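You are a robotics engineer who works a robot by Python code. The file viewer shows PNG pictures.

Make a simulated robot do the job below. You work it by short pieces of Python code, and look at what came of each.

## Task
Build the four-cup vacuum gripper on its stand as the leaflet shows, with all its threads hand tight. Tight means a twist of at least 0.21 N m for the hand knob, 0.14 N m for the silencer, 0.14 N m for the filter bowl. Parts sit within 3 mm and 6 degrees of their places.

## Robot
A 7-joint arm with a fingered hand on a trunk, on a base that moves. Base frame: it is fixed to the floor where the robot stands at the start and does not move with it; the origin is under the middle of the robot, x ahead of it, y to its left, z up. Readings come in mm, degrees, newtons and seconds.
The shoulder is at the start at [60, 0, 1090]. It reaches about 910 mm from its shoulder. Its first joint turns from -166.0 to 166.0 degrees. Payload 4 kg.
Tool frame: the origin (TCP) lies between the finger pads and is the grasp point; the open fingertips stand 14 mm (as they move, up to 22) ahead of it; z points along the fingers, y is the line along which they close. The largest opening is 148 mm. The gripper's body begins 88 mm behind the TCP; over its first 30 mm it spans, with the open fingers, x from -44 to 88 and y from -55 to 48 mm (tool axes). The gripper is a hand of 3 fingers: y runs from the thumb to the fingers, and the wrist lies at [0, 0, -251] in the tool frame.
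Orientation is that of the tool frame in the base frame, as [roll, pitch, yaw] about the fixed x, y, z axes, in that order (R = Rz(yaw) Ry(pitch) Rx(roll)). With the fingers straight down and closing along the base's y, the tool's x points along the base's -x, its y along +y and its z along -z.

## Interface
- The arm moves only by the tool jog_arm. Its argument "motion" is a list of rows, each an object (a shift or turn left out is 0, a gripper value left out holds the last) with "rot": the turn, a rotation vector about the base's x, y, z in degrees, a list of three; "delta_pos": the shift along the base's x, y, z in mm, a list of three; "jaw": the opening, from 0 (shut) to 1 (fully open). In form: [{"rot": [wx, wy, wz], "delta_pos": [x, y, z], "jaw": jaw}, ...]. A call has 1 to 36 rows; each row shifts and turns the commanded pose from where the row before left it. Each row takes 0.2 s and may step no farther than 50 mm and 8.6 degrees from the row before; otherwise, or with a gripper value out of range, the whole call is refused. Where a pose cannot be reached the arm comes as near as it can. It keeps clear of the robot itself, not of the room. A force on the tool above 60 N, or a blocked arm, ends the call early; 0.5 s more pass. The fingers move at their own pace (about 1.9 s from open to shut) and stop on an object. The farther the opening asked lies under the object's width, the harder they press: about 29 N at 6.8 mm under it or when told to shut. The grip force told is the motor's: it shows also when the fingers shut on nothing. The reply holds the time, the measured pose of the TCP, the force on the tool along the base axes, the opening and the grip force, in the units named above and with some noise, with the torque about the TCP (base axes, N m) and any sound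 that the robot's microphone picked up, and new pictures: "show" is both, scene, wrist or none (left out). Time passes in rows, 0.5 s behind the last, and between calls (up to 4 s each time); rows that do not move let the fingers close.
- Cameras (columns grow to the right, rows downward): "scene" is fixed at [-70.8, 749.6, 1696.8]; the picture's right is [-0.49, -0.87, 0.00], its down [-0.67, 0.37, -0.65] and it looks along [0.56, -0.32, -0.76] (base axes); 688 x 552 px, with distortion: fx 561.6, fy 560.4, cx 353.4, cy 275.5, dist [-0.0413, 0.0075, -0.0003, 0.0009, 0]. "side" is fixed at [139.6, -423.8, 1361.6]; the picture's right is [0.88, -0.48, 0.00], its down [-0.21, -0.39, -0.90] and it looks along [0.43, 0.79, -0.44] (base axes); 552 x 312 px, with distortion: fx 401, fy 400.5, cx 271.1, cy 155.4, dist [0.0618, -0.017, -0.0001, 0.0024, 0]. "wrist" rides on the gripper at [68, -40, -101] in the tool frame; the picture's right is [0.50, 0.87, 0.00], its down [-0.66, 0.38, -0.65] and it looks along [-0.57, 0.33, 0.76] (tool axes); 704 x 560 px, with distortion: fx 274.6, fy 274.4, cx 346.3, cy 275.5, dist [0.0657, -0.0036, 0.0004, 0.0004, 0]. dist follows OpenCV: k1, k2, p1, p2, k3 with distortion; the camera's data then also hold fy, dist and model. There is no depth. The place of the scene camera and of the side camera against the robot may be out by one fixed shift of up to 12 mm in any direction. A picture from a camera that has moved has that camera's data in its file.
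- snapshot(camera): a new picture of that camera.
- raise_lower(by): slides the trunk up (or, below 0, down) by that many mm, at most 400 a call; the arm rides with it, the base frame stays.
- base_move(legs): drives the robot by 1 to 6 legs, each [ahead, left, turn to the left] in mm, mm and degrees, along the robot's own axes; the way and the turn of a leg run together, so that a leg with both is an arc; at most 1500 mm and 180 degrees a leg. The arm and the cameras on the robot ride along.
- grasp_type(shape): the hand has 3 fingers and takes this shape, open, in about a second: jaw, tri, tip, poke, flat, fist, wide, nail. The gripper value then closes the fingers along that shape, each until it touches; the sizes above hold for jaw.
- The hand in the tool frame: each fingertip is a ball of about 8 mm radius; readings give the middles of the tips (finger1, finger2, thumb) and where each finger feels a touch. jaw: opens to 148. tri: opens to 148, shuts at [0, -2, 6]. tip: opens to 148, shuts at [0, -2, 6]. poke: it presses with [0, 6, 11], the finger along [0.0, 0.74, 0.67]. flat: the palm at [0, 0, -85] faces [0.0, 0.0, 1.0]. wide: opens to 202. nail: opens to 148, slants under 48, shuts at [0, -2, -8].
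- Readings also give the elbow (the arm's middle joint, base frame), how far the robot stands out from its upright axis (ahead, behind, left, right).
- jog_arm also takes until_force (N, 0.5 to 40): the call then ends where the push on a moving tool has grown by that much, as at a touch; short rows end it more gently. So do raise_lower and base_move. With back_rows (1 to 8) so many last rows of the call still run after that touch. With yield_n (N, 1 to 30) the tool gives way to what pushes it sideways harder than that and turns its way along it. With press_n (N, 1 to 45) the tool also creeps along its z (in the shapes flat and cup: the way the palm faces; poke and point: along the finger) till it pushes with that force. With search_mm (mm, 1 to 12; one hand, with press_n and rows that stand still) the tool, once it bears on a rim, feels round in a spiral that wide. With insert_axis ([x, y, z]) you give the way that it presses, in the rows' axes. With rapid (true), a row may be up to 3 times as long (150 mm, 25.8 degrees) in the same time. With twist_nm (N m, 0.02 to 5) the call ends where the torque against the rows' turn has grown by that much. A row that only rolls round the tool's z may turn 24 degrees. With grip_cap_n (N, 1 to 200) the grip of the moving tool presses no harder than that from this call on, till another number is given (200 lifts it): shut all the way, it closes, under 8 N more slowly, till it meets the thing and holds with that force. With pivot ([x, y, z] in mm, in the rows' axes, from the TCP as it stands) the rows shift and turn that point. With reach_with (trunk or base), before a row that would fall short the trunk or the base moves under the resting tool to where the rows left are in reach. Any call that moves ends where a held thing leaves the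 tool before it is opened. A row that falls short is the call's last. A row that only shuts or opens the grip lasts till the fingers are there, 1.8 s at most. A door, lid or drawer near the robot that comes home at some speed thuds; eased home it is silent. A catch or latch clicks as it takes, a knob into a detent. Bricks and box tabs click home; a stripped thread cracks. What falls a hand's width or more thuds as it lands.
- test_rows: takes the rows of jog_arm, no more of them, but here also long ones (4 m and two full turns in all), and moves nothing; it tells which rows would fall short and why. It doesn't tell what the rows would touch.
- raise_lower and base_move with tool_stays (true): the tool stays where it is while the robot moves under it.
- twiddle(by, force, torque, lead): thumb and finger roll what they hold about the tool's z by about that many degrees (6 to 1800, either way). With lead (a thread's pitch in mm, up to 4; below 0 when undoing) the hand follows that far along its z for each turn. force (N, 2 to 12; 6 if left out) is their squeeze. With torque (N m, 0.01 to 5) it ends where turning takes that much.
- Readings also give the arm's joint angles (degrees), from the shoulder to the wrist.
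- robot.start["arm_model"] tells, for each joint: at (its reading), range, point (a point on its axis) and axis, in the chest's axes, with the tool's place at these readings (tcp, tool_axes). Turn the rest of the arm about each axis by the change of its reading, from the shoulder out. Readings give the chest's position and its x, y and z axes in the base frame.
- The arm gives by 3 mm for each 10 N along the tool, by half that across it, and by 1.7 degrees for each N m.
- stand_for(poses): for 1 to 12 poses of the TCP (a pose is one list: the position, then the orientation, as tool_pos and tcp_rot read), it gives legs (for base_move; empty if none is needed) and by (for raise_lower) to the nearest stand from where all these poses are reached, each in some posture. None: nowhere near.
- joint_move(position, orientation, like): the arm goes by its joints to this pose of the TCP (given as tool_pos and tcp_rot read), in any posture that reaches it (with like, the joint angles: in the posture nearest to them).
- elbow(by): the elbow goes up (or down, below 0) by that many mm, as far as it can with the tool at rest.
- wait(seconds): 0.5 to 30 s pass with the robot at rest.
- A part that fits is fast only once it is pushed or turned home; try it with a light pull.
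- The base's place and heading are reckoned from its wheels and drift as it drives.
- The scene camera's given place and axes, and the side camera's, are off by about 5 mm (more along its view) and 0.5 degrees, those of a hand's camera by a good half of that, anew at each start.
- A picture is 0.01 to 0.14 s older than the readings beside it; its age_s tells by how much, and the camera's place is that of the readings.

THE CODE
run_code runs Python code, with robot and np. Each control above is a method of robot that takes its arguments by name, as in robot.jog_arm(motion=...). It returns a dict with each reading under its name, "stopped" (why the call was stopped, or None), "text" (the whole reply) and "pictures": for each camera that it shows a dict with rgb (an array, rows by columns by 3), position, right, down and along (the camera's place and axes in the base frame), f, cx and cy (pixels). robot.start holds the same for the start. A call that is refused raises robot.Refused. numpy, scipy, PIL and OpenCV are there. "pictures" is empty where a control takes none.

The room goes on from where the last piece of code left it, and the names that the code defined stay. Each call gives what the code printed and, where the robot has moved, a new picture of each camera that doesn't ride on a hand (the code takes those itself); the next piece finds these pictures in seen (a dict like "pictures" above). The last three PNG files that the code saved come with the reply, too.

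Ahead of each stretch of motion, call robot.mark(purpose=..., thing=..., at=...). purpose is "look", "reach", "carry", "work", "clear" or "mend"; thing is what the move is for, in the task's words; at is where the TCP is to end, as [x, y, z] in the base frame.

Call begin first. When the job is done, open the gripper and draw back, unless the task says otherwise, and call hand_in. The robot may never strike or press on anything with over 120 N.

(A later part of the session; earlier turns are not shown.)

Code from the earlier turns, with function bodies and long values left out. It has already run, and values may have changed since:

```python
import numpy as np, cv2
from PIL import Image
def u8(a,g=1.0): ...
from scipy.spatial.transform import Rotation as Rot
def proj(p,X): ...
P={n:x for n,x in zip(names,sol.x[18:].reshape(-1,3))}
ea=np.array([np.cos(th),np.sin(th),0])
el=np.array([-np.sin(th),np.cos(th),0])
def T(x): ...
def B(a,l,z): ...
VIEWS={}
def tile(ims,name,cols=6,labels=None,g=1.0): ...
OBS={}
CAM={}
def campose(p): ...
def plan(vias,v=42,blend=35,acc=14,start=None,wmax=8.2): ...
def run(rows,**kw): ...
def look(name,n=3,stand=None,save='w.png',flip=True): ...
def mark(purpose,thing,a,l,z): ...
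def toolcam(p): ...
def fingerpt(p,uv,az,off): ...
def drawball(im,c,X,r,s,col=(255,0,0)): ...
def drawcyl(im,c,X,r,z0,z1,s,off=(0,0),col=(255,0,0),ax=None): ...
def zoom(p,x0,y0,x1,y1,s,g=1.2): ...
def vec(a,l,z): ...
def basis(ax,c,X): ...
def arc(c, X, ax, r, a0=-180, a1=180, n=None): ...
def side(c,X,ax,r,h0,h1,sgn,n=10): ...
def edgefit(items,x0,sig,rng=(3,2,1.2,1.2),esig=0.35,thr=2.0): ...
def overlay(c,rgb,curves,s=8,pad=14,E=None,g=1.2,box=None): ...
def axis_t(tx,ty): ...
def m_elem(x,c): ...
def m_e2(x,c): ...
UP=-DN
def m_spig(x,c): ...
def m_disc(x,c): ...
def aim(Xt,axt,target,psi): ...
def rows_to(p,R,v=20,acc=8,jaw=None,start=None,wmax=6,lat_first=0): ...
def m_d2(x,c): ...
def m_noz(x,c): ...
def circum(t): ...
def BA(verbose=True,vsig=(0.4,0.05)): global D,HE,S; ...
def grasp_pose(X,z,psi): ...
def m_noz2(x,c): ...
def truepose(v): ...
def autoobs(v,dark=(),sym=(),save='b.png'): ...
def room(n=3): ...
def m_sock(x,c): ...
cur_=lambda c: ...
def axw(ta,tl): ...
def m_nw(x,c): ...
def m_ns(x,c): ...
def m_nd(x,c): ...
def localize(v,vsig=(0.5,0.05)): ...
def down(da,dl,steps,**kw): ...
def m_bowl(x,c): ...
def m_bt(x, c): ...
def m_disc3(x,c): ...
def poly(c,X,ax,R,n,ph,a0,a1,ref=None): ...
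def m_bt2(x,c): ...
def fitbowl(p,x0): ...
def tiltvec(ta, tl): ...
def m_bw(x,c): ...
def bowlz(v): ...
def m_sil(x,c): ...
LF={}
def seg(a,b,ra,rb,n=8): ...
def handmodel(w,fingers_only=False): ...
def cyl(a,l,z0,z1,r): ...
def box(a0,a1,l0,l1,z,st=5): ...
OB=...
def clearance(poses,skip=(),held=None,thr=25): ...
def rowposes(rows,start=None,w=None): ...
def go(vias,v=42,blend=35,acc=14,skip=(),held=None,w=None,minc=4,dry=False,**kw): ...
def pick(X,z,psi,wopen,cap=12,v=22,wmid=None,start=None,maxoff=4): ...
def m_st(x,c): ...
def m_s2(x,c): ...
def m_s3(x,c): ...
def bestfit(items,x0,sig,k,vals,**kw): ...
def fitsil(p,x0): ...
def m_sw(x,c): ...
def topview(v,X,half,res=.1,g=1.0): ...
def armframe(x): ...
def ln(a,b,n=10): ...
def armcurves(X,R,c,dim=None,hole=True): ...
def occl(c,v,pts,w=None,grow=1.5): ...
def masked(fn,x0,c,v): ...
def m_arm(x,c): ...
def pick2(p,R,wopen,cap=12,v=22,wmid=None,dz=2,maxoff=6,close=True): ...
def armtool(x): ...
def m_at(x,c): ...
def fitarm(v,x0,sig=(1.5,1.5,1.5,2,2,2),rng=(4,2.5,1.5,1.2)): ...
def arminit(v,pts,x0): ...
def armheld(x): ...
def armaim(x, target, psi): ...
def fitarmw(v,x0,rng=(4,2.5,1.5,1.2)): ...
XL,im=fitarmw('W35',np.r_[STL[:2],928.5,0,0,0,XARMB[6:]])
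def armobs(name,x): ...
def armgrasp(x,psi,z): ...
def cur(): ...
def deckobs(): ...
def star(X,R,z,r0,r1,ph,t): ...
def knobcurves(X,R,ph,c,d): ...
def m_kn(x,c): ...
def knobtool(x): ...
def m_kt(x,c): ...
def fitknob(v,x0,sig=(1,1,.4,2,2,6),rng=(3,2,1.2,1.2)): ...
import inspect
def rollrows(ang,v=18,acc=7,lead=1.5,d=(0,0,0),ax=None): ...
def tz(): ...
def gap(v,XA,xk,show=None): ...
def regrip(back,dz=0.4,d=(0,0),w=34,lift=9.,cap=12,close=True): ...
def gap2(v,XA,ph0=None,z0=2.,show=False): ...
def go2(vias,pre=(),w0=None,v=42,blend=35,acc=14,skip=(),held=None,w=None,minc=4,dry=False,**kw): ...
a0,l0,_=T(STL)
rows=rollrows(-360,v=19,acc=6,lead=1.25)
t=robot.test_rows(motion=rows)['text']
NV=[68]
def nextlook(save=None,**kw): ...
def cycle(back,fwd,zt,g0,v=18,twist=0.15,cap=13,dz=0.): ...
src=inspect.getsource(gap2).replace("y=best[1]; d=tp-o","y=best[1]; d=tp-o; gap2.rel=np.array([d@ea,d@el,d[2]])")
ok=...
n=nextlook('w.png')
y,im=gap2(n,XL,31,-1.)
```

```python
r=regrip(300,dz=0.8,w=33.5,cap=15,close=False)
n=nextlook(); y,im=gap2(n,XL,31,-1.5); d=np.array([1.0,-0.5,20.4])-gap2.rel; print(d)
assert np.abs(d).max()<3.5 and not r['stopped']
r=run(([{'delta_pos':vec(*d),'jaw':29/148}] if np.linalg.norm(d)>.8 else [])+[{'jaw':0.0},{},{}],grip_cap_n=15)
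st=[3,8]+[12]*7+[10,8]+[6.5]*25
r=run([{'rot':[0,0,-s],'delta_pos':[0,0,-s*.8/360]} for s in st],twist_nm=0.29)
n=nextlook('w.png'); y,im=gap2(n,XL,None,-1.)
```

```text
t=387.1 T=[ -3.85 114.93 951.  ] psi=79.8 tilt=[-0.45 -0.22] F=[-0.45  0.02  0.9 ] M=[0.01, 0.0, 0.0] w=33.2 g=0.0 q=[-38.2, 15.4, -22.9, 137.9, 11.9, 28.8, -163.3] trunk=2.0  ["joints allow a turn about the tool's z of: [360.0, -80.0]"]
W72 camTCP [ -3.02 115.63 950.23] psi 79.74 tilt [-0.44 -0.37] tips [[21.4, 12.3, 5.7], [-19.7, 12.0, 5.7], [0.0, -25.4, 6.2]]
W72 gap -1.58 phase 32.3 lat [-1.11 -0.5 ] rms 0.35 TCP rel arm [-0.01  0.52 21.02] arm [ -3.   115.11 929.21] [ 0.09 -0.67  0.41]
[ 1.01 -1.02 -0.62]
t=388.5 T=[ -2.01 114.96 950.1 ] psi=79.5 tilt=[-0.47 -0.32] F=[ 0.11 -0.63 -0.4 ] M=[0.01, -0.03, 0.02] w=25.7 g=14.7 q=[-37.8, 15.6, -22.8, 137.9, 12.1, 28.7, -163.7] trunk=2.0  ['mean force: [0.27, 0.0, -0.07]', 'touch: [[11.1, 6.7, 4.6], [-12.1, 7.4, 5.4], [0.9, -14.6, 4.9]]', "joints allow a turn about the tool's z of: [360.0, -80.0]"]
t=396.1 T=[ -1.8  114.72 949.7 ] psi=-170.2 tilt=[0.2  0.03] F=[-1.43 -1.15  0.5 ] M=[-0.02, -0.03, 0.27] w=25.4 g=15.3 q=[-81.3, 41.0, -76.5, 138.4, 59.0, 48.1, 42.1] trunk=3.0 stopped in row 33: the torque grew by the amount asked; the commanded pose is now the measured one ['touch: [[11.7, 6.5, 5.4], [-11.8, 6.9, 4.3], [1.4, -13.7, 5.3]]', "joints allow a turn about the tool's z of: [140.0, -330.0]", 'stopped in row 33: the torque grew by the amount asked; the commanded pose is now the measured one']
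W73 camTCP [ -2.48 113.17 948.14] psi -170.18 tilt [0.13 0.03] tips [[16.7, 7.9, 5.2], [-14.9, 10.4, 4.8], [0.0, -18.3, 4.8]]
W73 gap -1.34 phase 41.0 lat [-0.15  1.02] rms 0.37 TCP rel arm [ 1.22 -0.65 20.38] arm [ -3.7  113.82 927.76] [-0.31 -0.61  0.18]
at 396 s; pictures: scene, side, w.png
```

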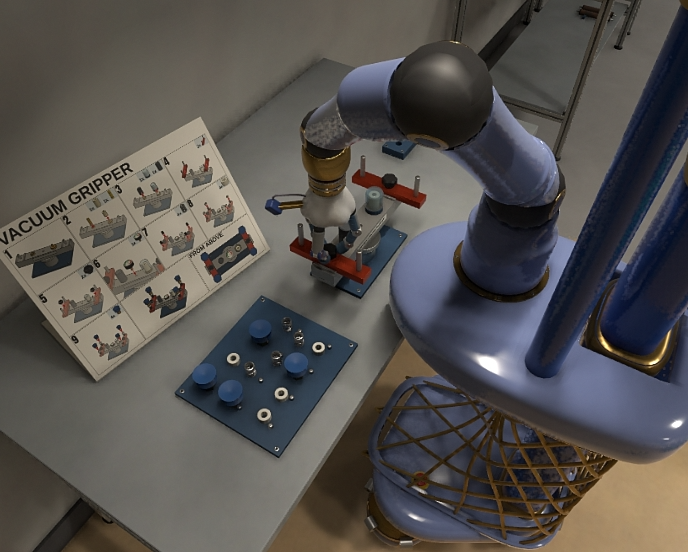

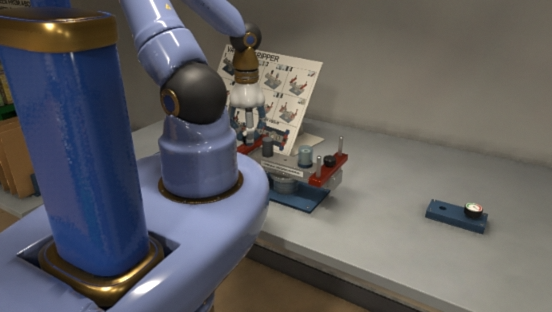

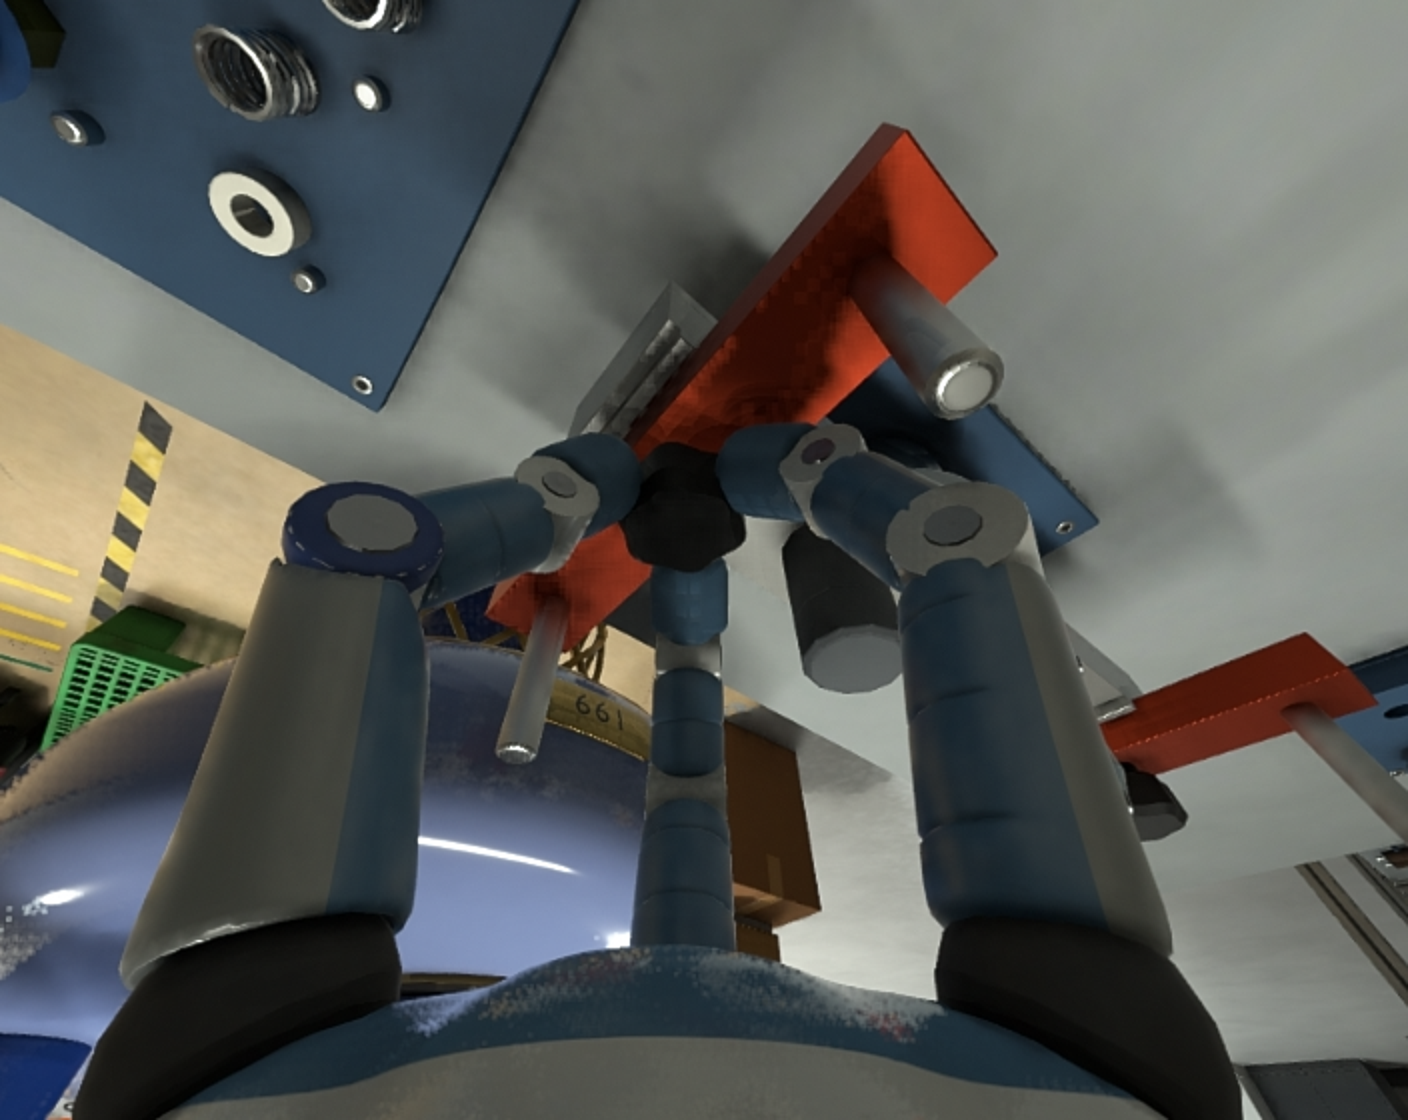

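```python
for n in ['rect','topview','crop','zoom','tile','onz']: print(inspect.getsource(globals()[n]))
Xg=B(98,-420,864.5)
for v in VIEWS:
    if v not in CAM: continue
    c=CAM[v]; d=Xg-c['position']; 
    if d@c['along']>0:
        u=proj(c,Xg)[0]
        if 10<u[0]<694 and 10<u[1]<550 and np.linalg.norm(d)<420 and d@c['along']/np.linalg.norm(d)>.5: print(v,u.round(),np.linalg.norm(d).round(),bool(occl(c,v,Xg[None])[0]) if v[0]=='W' else '')
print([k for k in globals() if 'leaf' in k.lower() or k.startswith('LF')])
```

```text
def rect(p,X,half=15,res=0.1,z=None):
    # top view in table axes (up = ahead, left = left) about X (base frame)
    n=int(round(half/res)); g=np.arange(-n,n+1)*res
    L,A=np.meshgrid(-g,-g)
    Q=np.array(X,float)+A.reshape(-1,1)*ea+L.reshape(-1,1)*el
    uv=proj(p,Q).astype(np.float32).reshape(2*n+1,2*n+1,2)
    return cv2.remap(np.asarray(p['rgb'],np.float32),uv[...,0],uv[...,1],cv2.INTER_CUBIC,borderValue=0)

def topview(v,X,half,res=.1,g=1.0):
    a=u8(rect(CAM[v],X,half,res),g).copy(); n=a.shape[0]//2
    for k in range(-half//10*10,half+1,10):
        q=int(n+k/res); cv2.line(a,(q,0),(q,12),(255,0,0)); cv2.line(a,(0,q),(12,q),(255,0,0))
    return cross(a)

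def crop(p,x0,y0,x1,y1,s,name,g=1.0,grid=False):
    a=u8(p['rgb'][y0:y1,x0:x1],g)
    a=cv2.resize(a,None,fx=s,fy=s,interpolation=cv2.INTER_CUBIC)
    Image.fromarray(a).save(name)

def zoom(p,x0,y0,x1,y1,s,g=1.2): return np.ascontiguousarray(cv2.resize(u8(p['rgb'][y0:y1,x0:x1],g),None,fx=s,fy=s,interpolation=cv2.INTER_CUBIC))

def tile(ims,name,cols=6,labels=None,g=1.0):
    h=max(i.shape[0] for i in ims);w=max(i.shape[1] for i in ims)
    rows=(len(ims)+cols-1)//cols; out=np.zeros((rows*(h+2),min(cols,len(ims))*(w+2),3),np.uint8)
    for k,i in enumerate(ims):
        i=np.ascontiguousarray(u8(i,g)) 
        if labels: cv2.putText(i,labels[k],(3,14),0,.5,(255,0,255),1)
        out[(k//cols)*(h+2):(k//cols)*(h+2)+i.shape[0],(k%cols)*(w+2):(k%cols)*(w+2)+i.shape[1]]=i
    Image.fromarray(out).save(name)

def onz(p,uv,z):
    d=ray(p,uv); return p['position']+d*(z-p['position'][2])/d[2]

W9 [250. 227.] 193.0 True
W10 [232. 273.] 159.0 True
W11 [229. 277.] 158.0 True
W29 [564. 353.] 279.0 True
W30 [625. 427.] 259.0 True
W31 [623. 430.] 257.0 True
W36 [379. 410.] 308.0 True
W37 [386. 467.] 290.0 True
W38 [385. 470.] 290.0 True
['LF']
at 396 s; pictures: none, as the robot has not moved
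```

```python
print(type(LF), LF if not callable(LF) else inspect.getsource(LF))
ims=[topview(v,Xg,28,.14) for v in ['W9','W10','W11','W29','W30','W61']]
tile(ims,'a.png',3,['W9','W10','W11','W29','W30','W61'])
Image.fromarray(zoom(VIEWS['W65'],0,20,110,220,6,1.1)).save('b.png')
```

```text
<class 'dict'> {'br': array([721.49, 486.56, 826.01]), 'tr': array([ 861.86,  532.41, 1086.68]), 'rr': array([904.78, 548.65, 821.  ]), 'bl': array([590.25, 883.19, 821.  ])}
at 396 s; pictures: a.png, b.png
```

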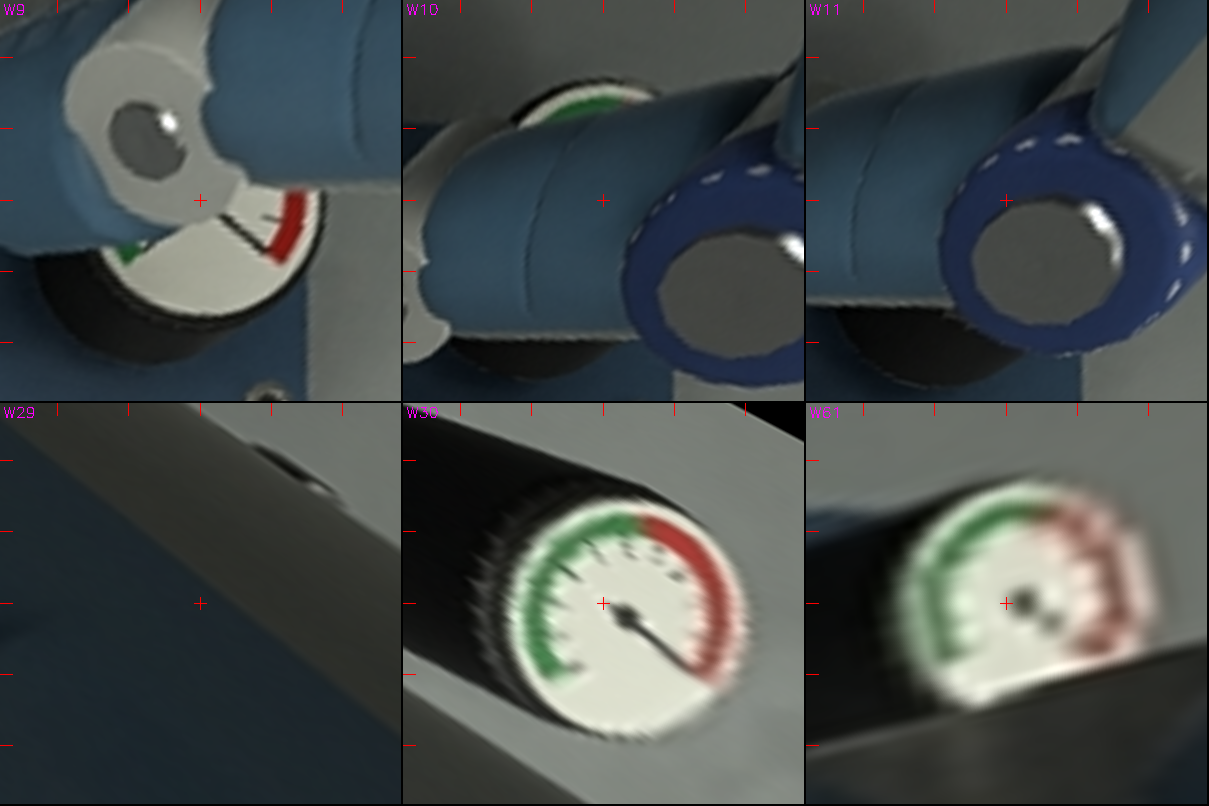

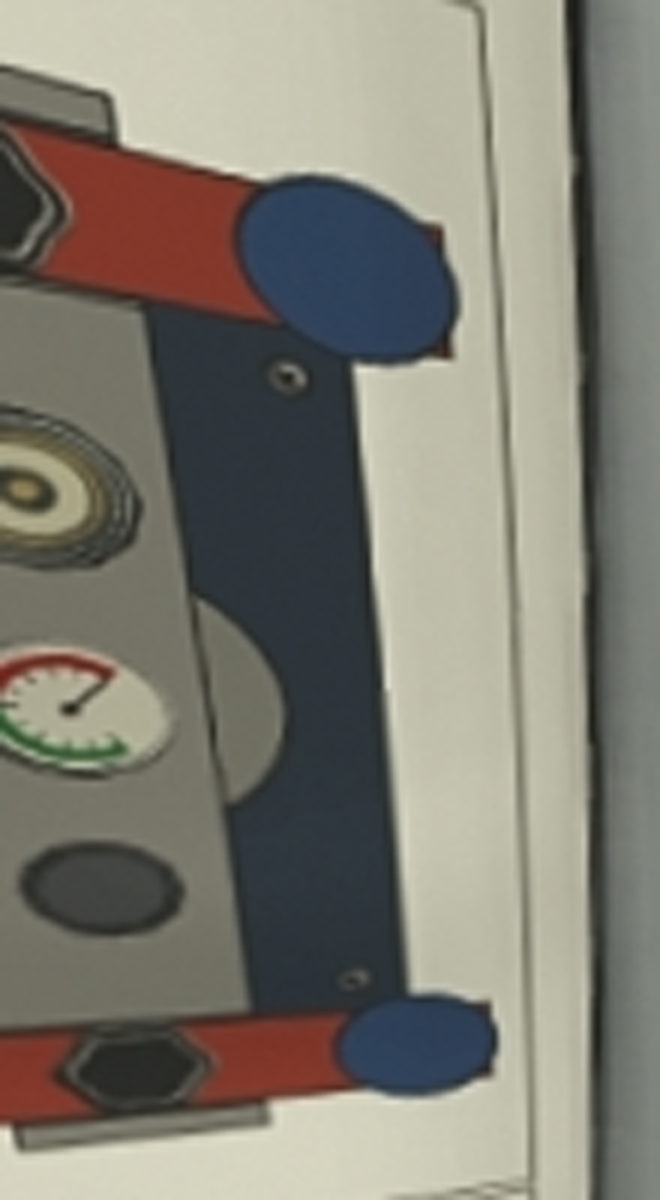

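```python
ex=(LF['br']-LF['bl']); ex[2]=0; ex/=np.linalg.norm(ex); ey=LF['tr']-LF['br']; ey-=ex*(ey@ex); ey/=np.linalg.norm(ey)
def leafview(v,x0,x1,y0,y1,res):
    X,Y=np.meshgrid(np.arange(x0,x1,res),np.arange(y1,y0,-res)); Q=LF['br']+X.reshape(-1,1)*ex+Y.reshape(-1,1)*ey
    uv=proj(CAM[v],Q).astype(np.float32).reshape(*X.shape,2)
    return u8(cv2.remap(np.asarray(VIEWS[v]['rgb'],np.float32),uv[...,0],uv[...,1],cv2.INTER_CUBIC,borderValue=0),1.1)
tile([leafview(v,-150,0,0,100,.16) for v in ['W65','W25','W26','W41']],'a.png',2,['W65','W25','W26','W41'])
```

```text
at 396 s; pictures: a.png
```

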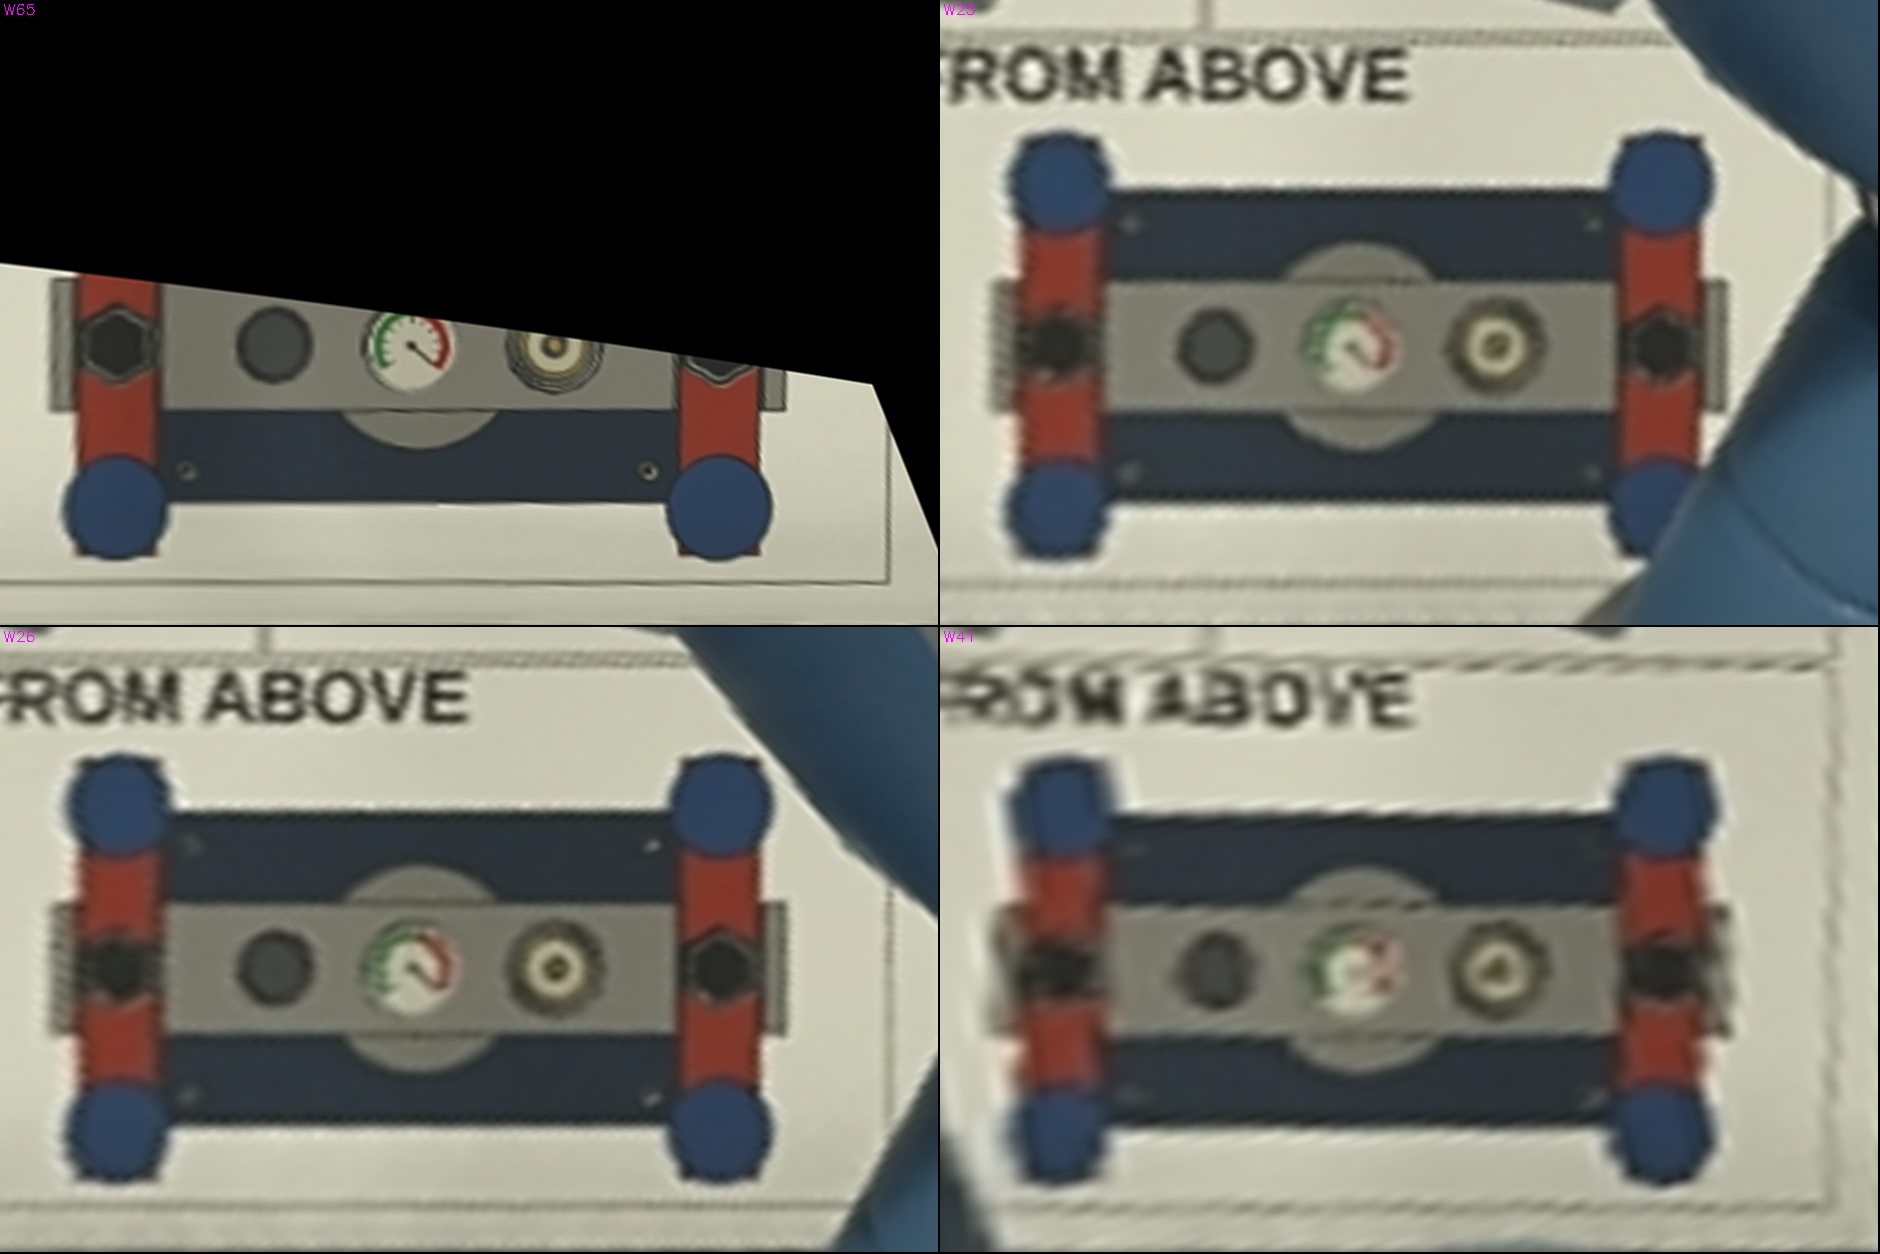

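```python
OB.pop('studL',None); OB['knobL']=cyl(-1.9,114.7,929,950,16)
mark('reach','gauge',97,-422,861)
c0=T(cur()[0])
vias=[(c0[0],c0[1],985,-170,35),(c0[0],c0[1]-8,1025,-162,38),(55,-260,1015,-110,50),(97,-422,945,-90,52),(97,-422,893,-88.5,52)]
r=go2(vias,w0=35,skip=('knobL',),minc=2,blend=[15,35,60,35])
n=nextlook('w.png'); print(n)
```

```text
20 rows; clearance {'beam': (21.7, 0), 'gauge': (17.3, 56), 'sil': (21.6, 0), 'armLfar': (8.9, 0), 'armL': (8.9, 0)}
t=401.4 T=[  97.9 -424.5  893.6] psi=-89.2 tilt=[-0.4   0.09] F=[-0.49 -0.07 -0.7 ] M=[-0.01, 0.02, -0.01] w=49.3 g=0.1 q=[30.4, 64.6, -39.1, 66.2, 39.7, 62.3, -70.8] trunk=3.0  ["joints allow a turn about the tool's z of: [250.0, -140.0]"]
W74 camTCP [  97.71 -423.84  892.58] psi -89.13 tilt [-0.41  0.11] tips [[28.8, 16.2, 5.9], [-29.3, 17.4, 6.1], [0.3, -32.9, 5.8]]
W74
at 401 s; pictures: scene, side, w.png
```

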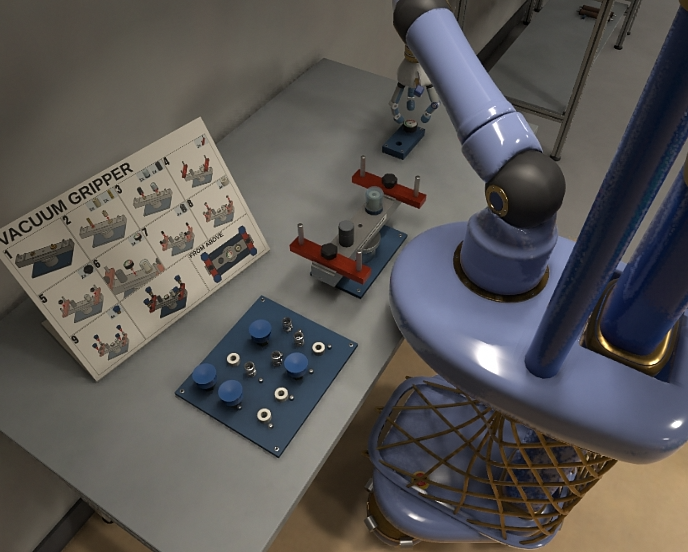

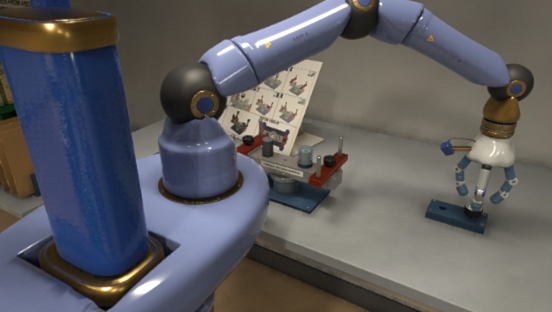

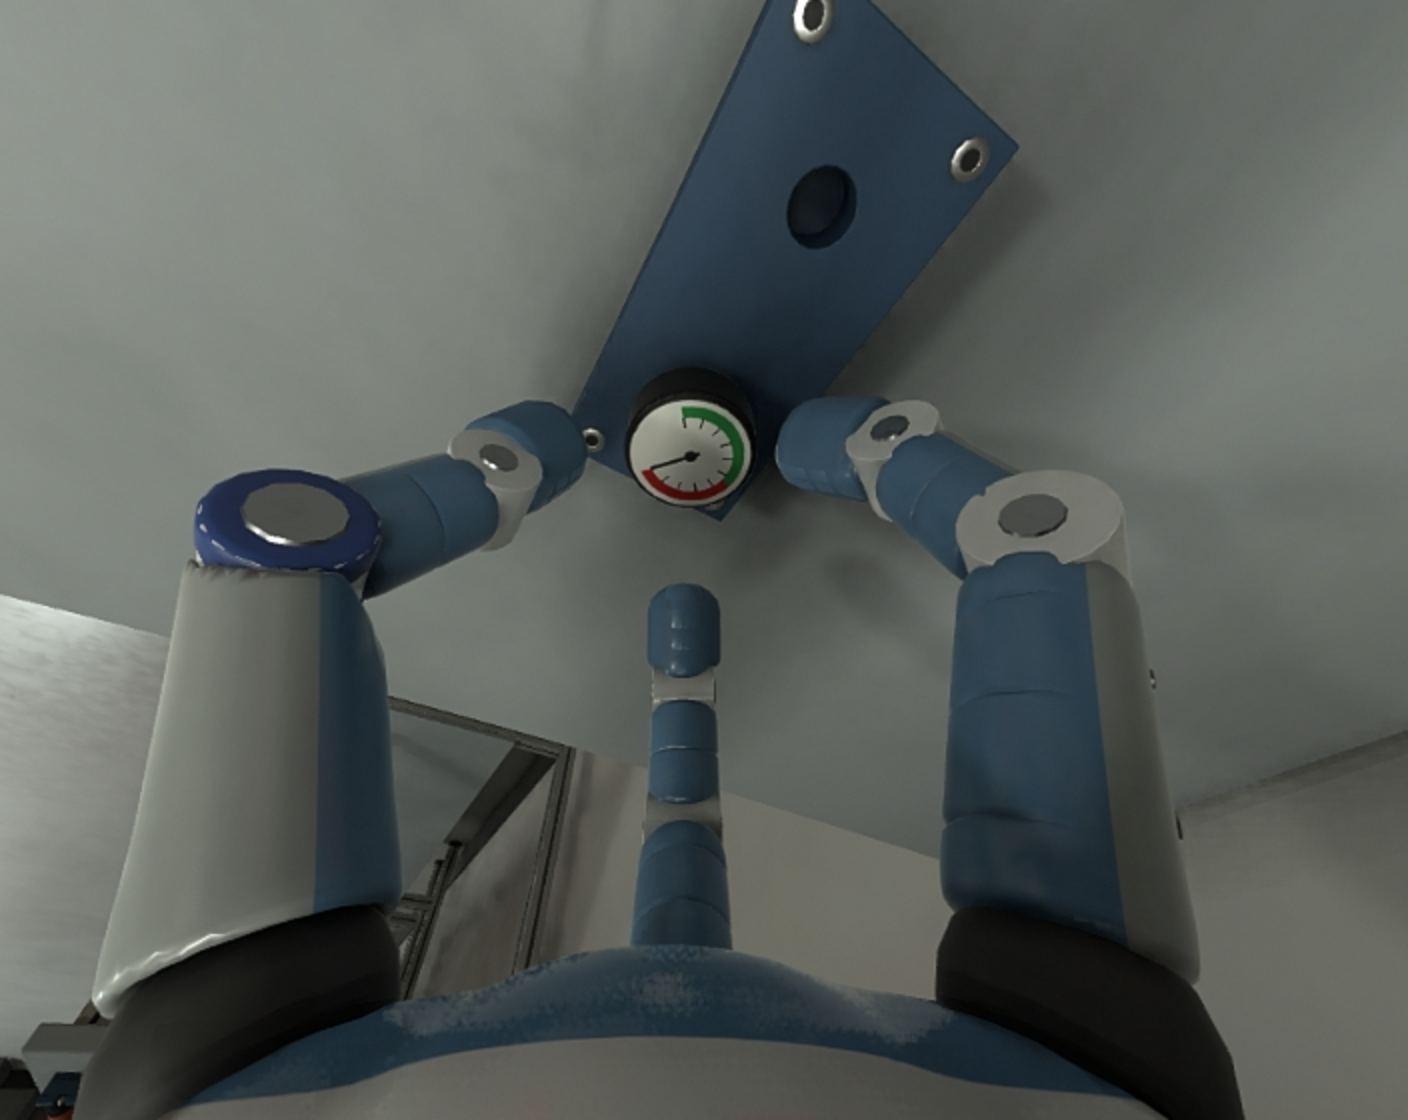

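```python
for k in ['hs1','hs2','hs3']: print(k,T(P[k]),(proj(CAM['W74'],P[k])[0]*2).round())
autoobs('W74',dark=['hs1','hs2','hs3'],save='b.png'); localize('W74')
def m_dial(x,c): return [arc(c,x[:3],UP,x[3],0,350,36)]
x0=np.r_[B(96.5,-422.5,864.5),16.3]
its=[(CAM[v],VIEWS[v]['rgb'],masked(m_dial,x0,CAM[v],v) if v=='W9' else m_dial) for v in ['W74','W30','W9']]
xg=edgefit(its,x0,[3,3,3,1],rng=(2.5,1.5,1.2)); print(T(xg[:3]),xg[3],edgefit.rms,edgefit.sd)
tile([topview(v,xg[:3],22,.08) for v in ['W74','W30','W9']],'a.png',3)
```

```text
hs1 [  75.91 -337.41  841.3 ] [814.   9.]
hs2 [  75.9  -443.24  841.26] [592. 438.]
hs3 [ 119.94 -337.5   841.28] [971. 156.]
loc W74 [ 0.18  0.31 -0.71  0.01 -0.    0.03] max res 31.4
[  96.81 -421.47  864.75] 15.853536900023858 0.4874718642516565 [0.08 0.08 0.06 0.05]
at 401 s; pictures: b.png, a.png
```

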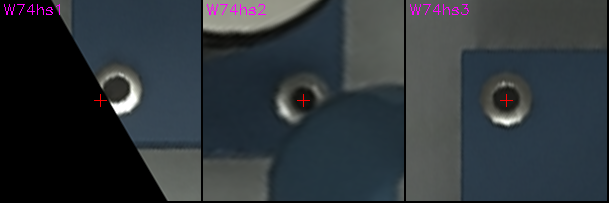

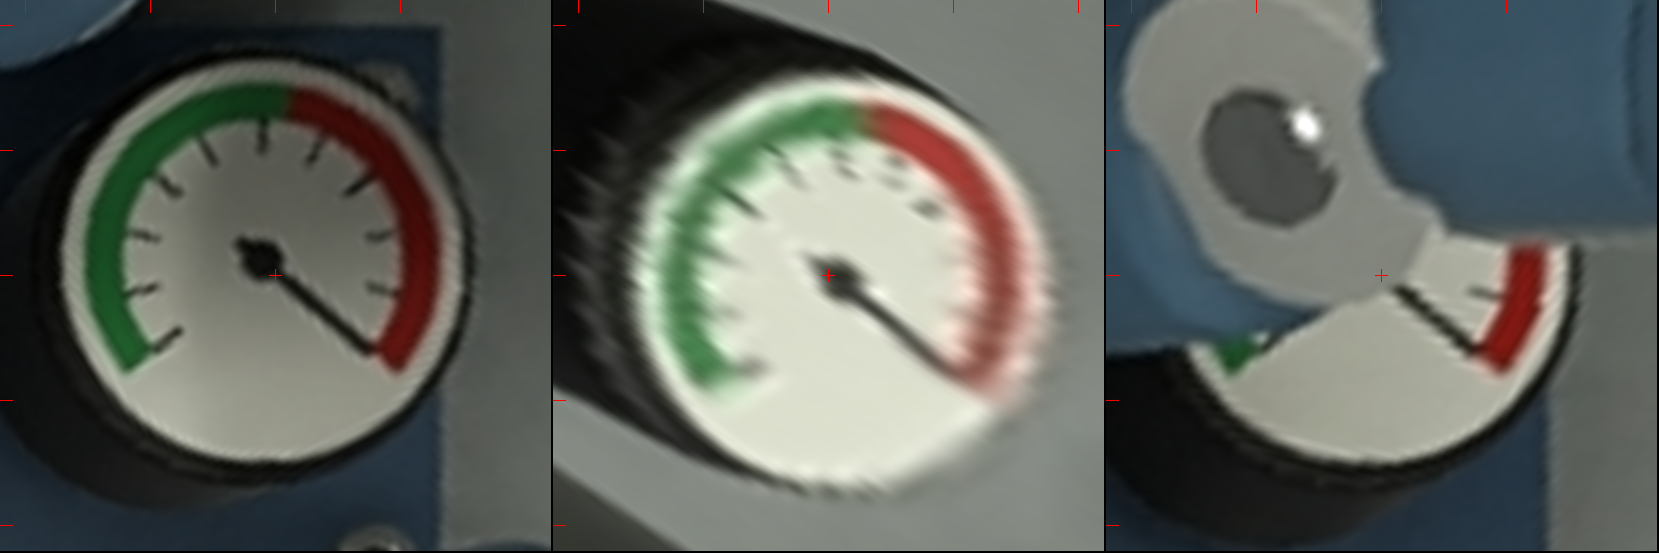

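```python
del OBS[('W74','hs1')]; localize('W74')
def m_dial(x,c): return [arc(c,x[:3],UP,x[3],0,350,36),arc(c,x[:3],UP,x[4],0,350,36)]
x0=np.r_[B(97.5,-420.7,865),16.1,14.1]
def m_d1(x,c): return [arc(c,x[:3],UP,x[3],0,350,36)]
its=[(CAM[v],VIEWS[v]['rgb'],masked(m_d1,x0,CAM[v],v) if v=='W9' else m_d1) for v in ['W74','W9']]
xg=edgefit(its,x0[:4],[3,3,3,.3],rng=(2,1.5,1.2)); print(T(xg[:3]),xg[3],edgefit.rms,edgefit.sd)
c=CAM['W74']; X=xg[:3]
cur_=[arc(c,X,UP,xg[3],n=40),arc(c,X,UP,17,n=40)]+[arc(c,X-UP*h,UP,17,-80,80,20) for h in (10,14,18)]
tile([topview(v,xg[:3],22,.08) for v in ['W74','W30','W9']]+[overlay(c,VIEWS['W74']['rgb']*1.5,cur_,7,pad=4,g=1.3)],'a.png',2)
print(T(truepose('W74')[0]),T(cur()[0]))
Image.fromarray(zoom(seen['side'],420,185,500,245,12)).save('b.png')
```

```text
loc W74 [-0.04  0.64 -0.2   0.01  0.    0.01] max res 0.3
[  98.27 -420.77  863.9 ] 16.265528177274742 0.13656277812429163 [0.27 0.15 0.49 0.06]
[  98.   -423.23  892.37] [  97.56 -424.13  892.87]
at 401 s; pictures: a.png, b.png
```

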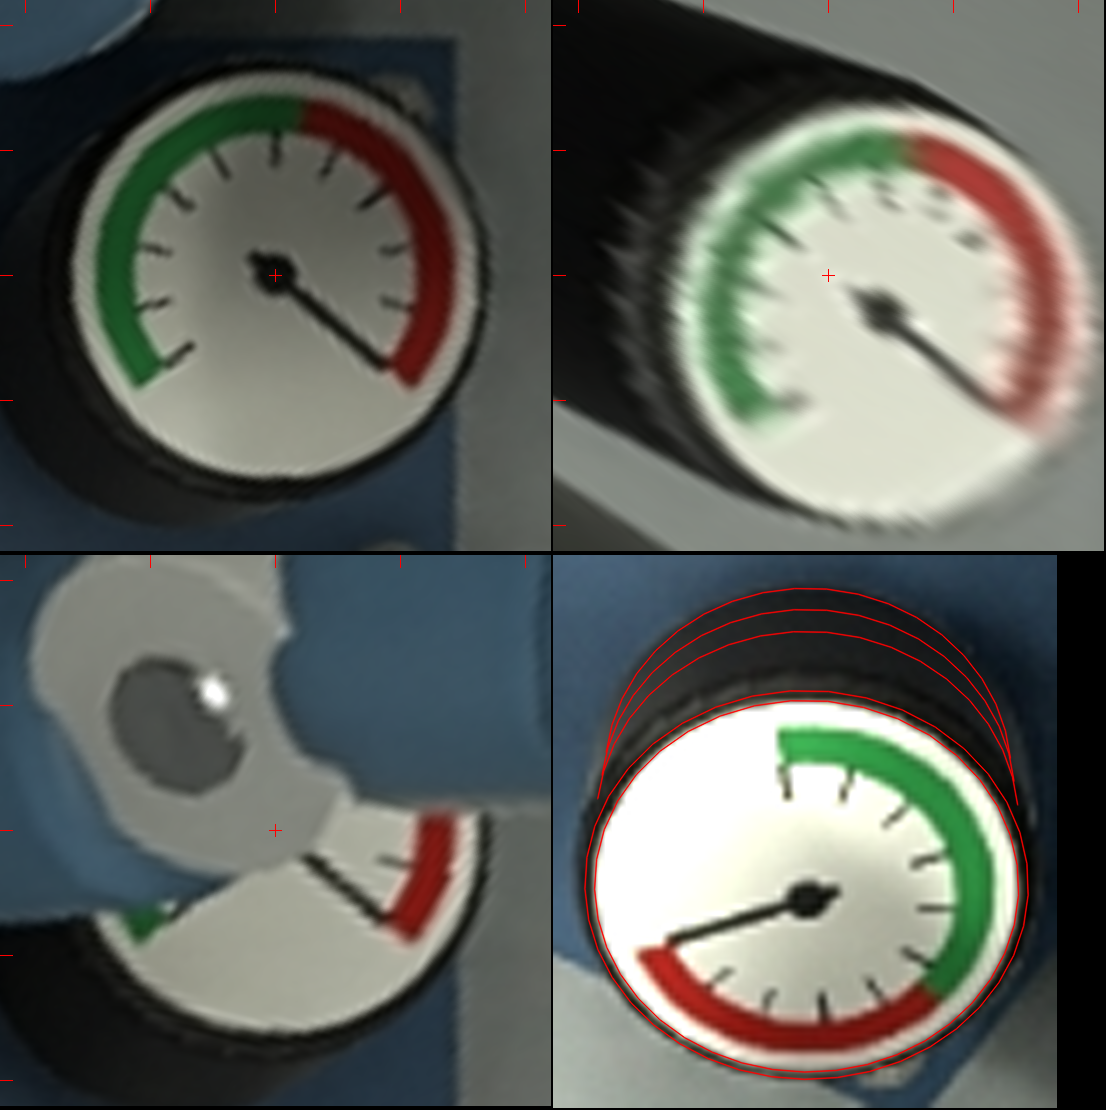

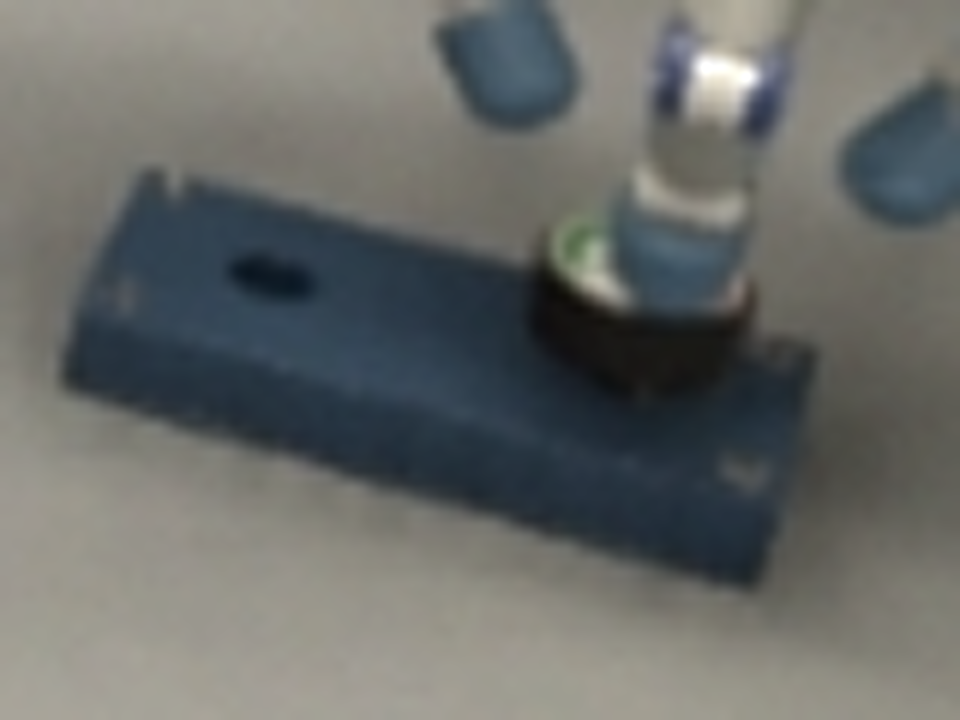

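```python
GX=B(97.85,-420.2,865.5)
off=cur()[0]-truepose('W74')[0]; print(off)
pg,Rg=grasp_pose(GX,863.6,-88.5)
r=pick2(pg,Rg,47,cap=13,wmid=42,dz=1.5)
n=nextlook('w.png')
```

```text
[ 0.05 -1.    0.5 ]
t=402.7 T=[  99.86 -416.34  863.3 ] psi=-88.2 tilt=[0.3  0.01] F=[-0.74  0.52 -0.2 ] M=[0.0, -0.02, 0.05] w=47.6 g=0.0 q=[30.3, 66.0, -37.1, 68.5, 40.8, 57.9, -72.7] trunk=3.0  ["joints allow a turn about the tool's z of: [250.0, -150.0]"]
left to go [-0.84 -3.74 -0.58] [-0.13  0.38 -0.22]
t=404.3 T=[  96.74 -420.79  862.7 ] psi=-88.2 tilt=[0.3  0.01] F=[-0.25  0.59 -0.5 ] M=[0.0, 0.01, 0.02] w=31.5 g=12.9 q=[30.8, 66.3, -37.0, 67.9, 40.7, 58.1, -72.9] trunk=3.0  ['mean force: [0.17, 0.02, 0.0]', 'touch: [[15.6, 8.3, 6.1], [-16.4, 8.9, 5.2], [0.0, -18.2, 3.6]]', "joints allow a turn about the tool's z of: [250.0, -140.0]"]
W75 camTCP [  96.76 -418.88  862.94] psi -88.17 tilt [ 0.34 -0.08] tips [[20.1, 11.5, 5.8], [-20.1, 10.7, 4.1], [0.2, -23.4, 5.1]]
at 404 s; pictures: scene, side, w.png
```

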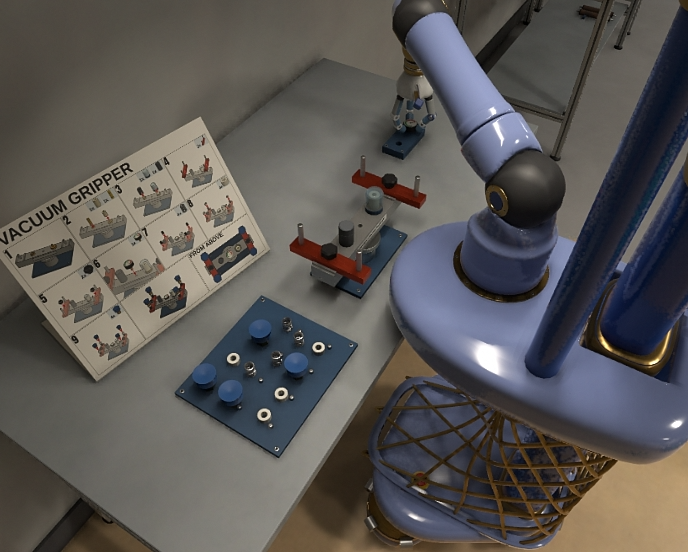

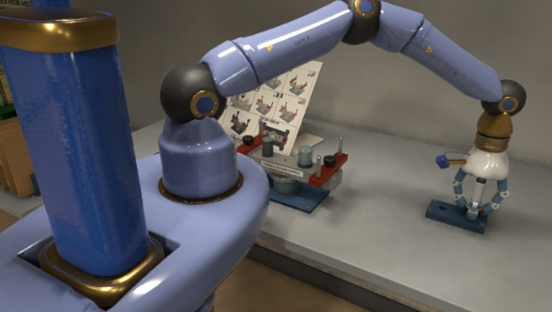

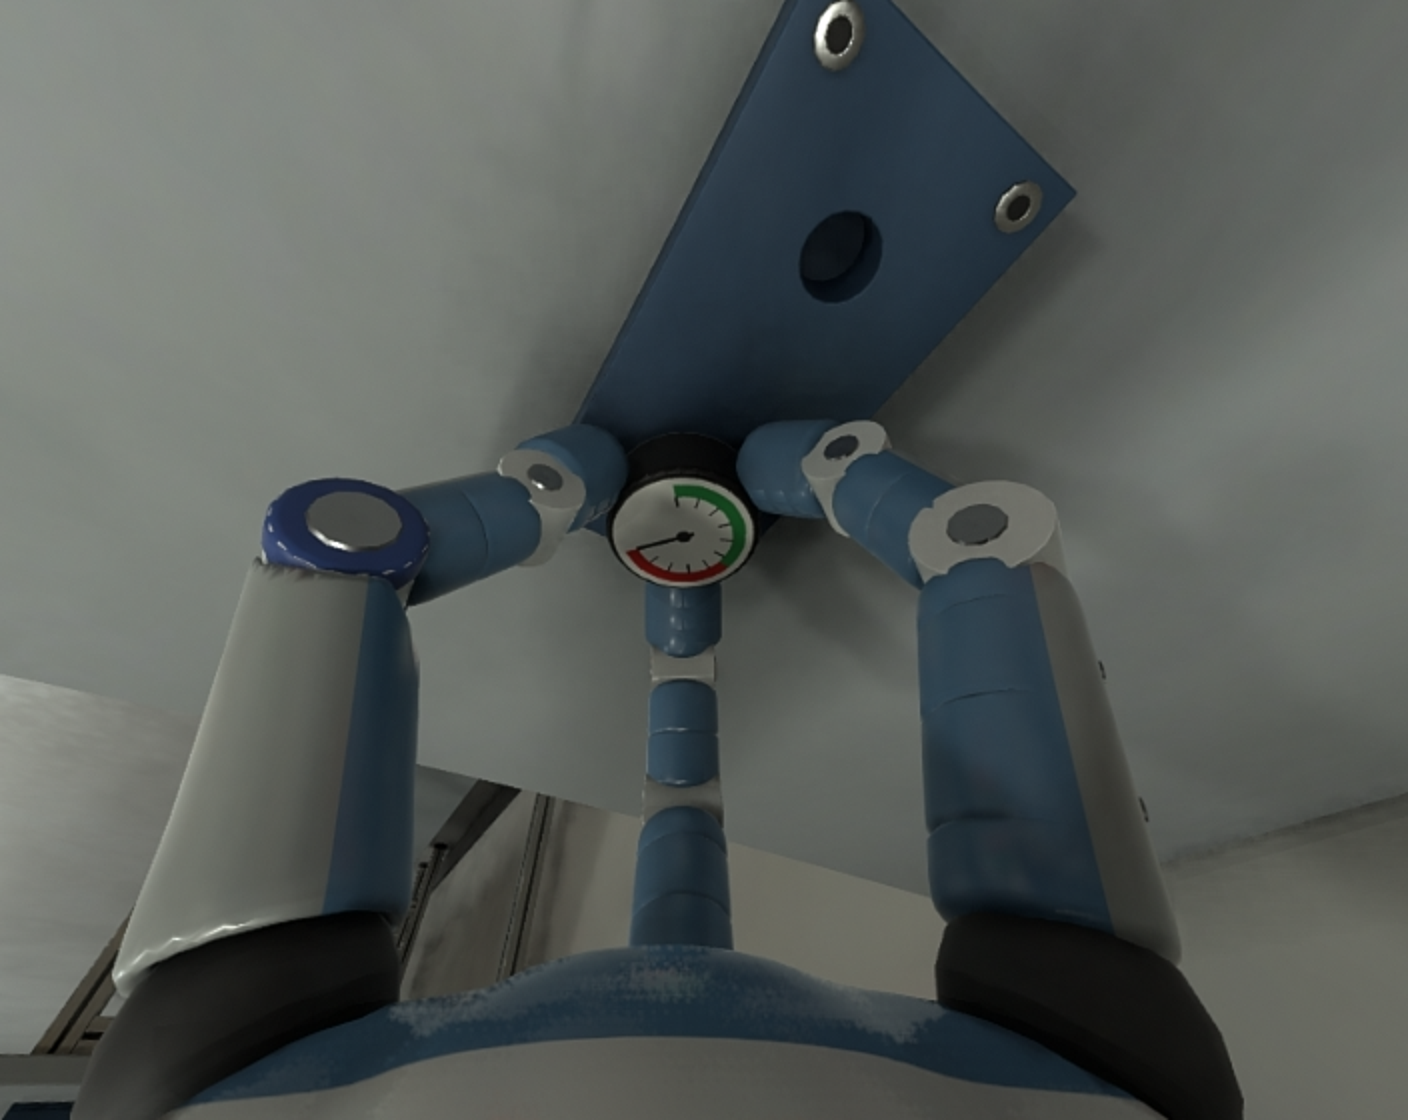

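```python
def gtool(x): return x[:3],Rot.from_rotvec(np.radians([x[3],x[4],0])).as_matrix()@np.array([0,0,-1.])
GD=dict(rd=16.15,rb=17.6,h=16.5)
def m_gt(x,c):
    X,up=gtool(x); return [arc(c,X,up,GD['rd'],0,350,36),arc(c,X-up*x[5],up,GD['rb'],-48,48,14)]
def fitgauge(v,x0,sig=(1,1,.7,2,2,.1)):
    p=VIEWS[v]; c=toolcam(p); x=edgefit([(c,p['rgb']*1.5,m_gt)],x0,sig,rng=(3,2,1.2,1.2),thr=1.2); tp,R=truepose(v); X,up=gtool(x); upw=R@up
    print('gauge in tool',x,'rms %.2f'%edgefit.rms,'tips',circum(p['tips']),'| top',T(tp+R@X),'up',np.degrees([upw@ea,upw@el]))
    return x,overlay(c,p['rgb']*1.5,m_gt(x,c),6,pad=10,E=edgefit.M[0],g=1.3)
autoobs('W75',dark=['hs3'],save=None); localize('W75')
XG0,im0=fitgauge('W75',[0,0,-2.5,0,0,16.5],sig=(1,1,.7,.5,.5,2))
OB.pop('gauge',None); HG=np.array([[0,0,6,19.],[0,0,28,8],[0,0,38,5]])
ga,gl,_=T(P['ghole']); mark('carry','gauge',ga,gl,937)
c0=T(cur()[0])
vias=[(c0[0],c0[1],915,-88.3),(80,-340,1035,-88.5),(ga+3,gl-25,1040,-88.5),(ga,gl,1005,-88.5),(ga,gl,964,-88.5)]
r=go2(vias,held=HG,w=30,blend=[25,50,30,15],acc=11)
n=nextlook('w.png'); XG,im=fitgauge(n,XG0); tile([im0,im],'a.png',2)
```

```text
loc W75 [ 0.94 -0.58  0.05 -0.01 -0.01 -0.01] max res 0.2
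gauge in tool [-0.29  0.25 -2.9   0.17  0.01 15.69] rms 0.13 tips (array([ 0.23, -0.29,  5.  ]), np.float64(23.108286157137876)) | top [  97.55 -420.14  865.91] up [-0.17  0.08]
18 rows; clearance {'beam': (5.2, 53), 'bowl': (6.8, 53), 'sil': (7.3, 53)}
t=408.4 T=[ -1.03  -1.53 964.7 ] psi=-88.7 tilt=[-0.3  -0.01] F=[ 0.25 -0.37  0.  ] M=[0.05, -0.01, 0.01] w=31.9 g=12.6 q=[-39.6, 15.5, -49.2, 139.7, 22.3, 32.3, -28.0] trunk=3.0  ['touch: [[15.8, 8.1, 4.9], [-15.4, 8.1, 5.1], [0.0, -18.3, 5.1]]', "joints allow a turn about the tool's z of: [250.0, -160.0]"]
W76 camTCP [ -0.38  -1.52 963.17] psi -88.66 tilt [-0.36  0.06] tips [[19.4, 10.7, 5.1], [-20.1, 10.7, 4.1], [-0.5, -23.3, 5.8]]
gauge in tool [-0.14 -0.3  -3.71 -0.15  0.82 15.76] rms 0.14 tips (array([-0.35, -0.56,  5.  ]), np.float64(22.736377160110223)) | top [ -0.66  -1.67 966.88] up [ 0.22 -0.89]
at 408 s; pictures: scene, side, w.png, a.png
```

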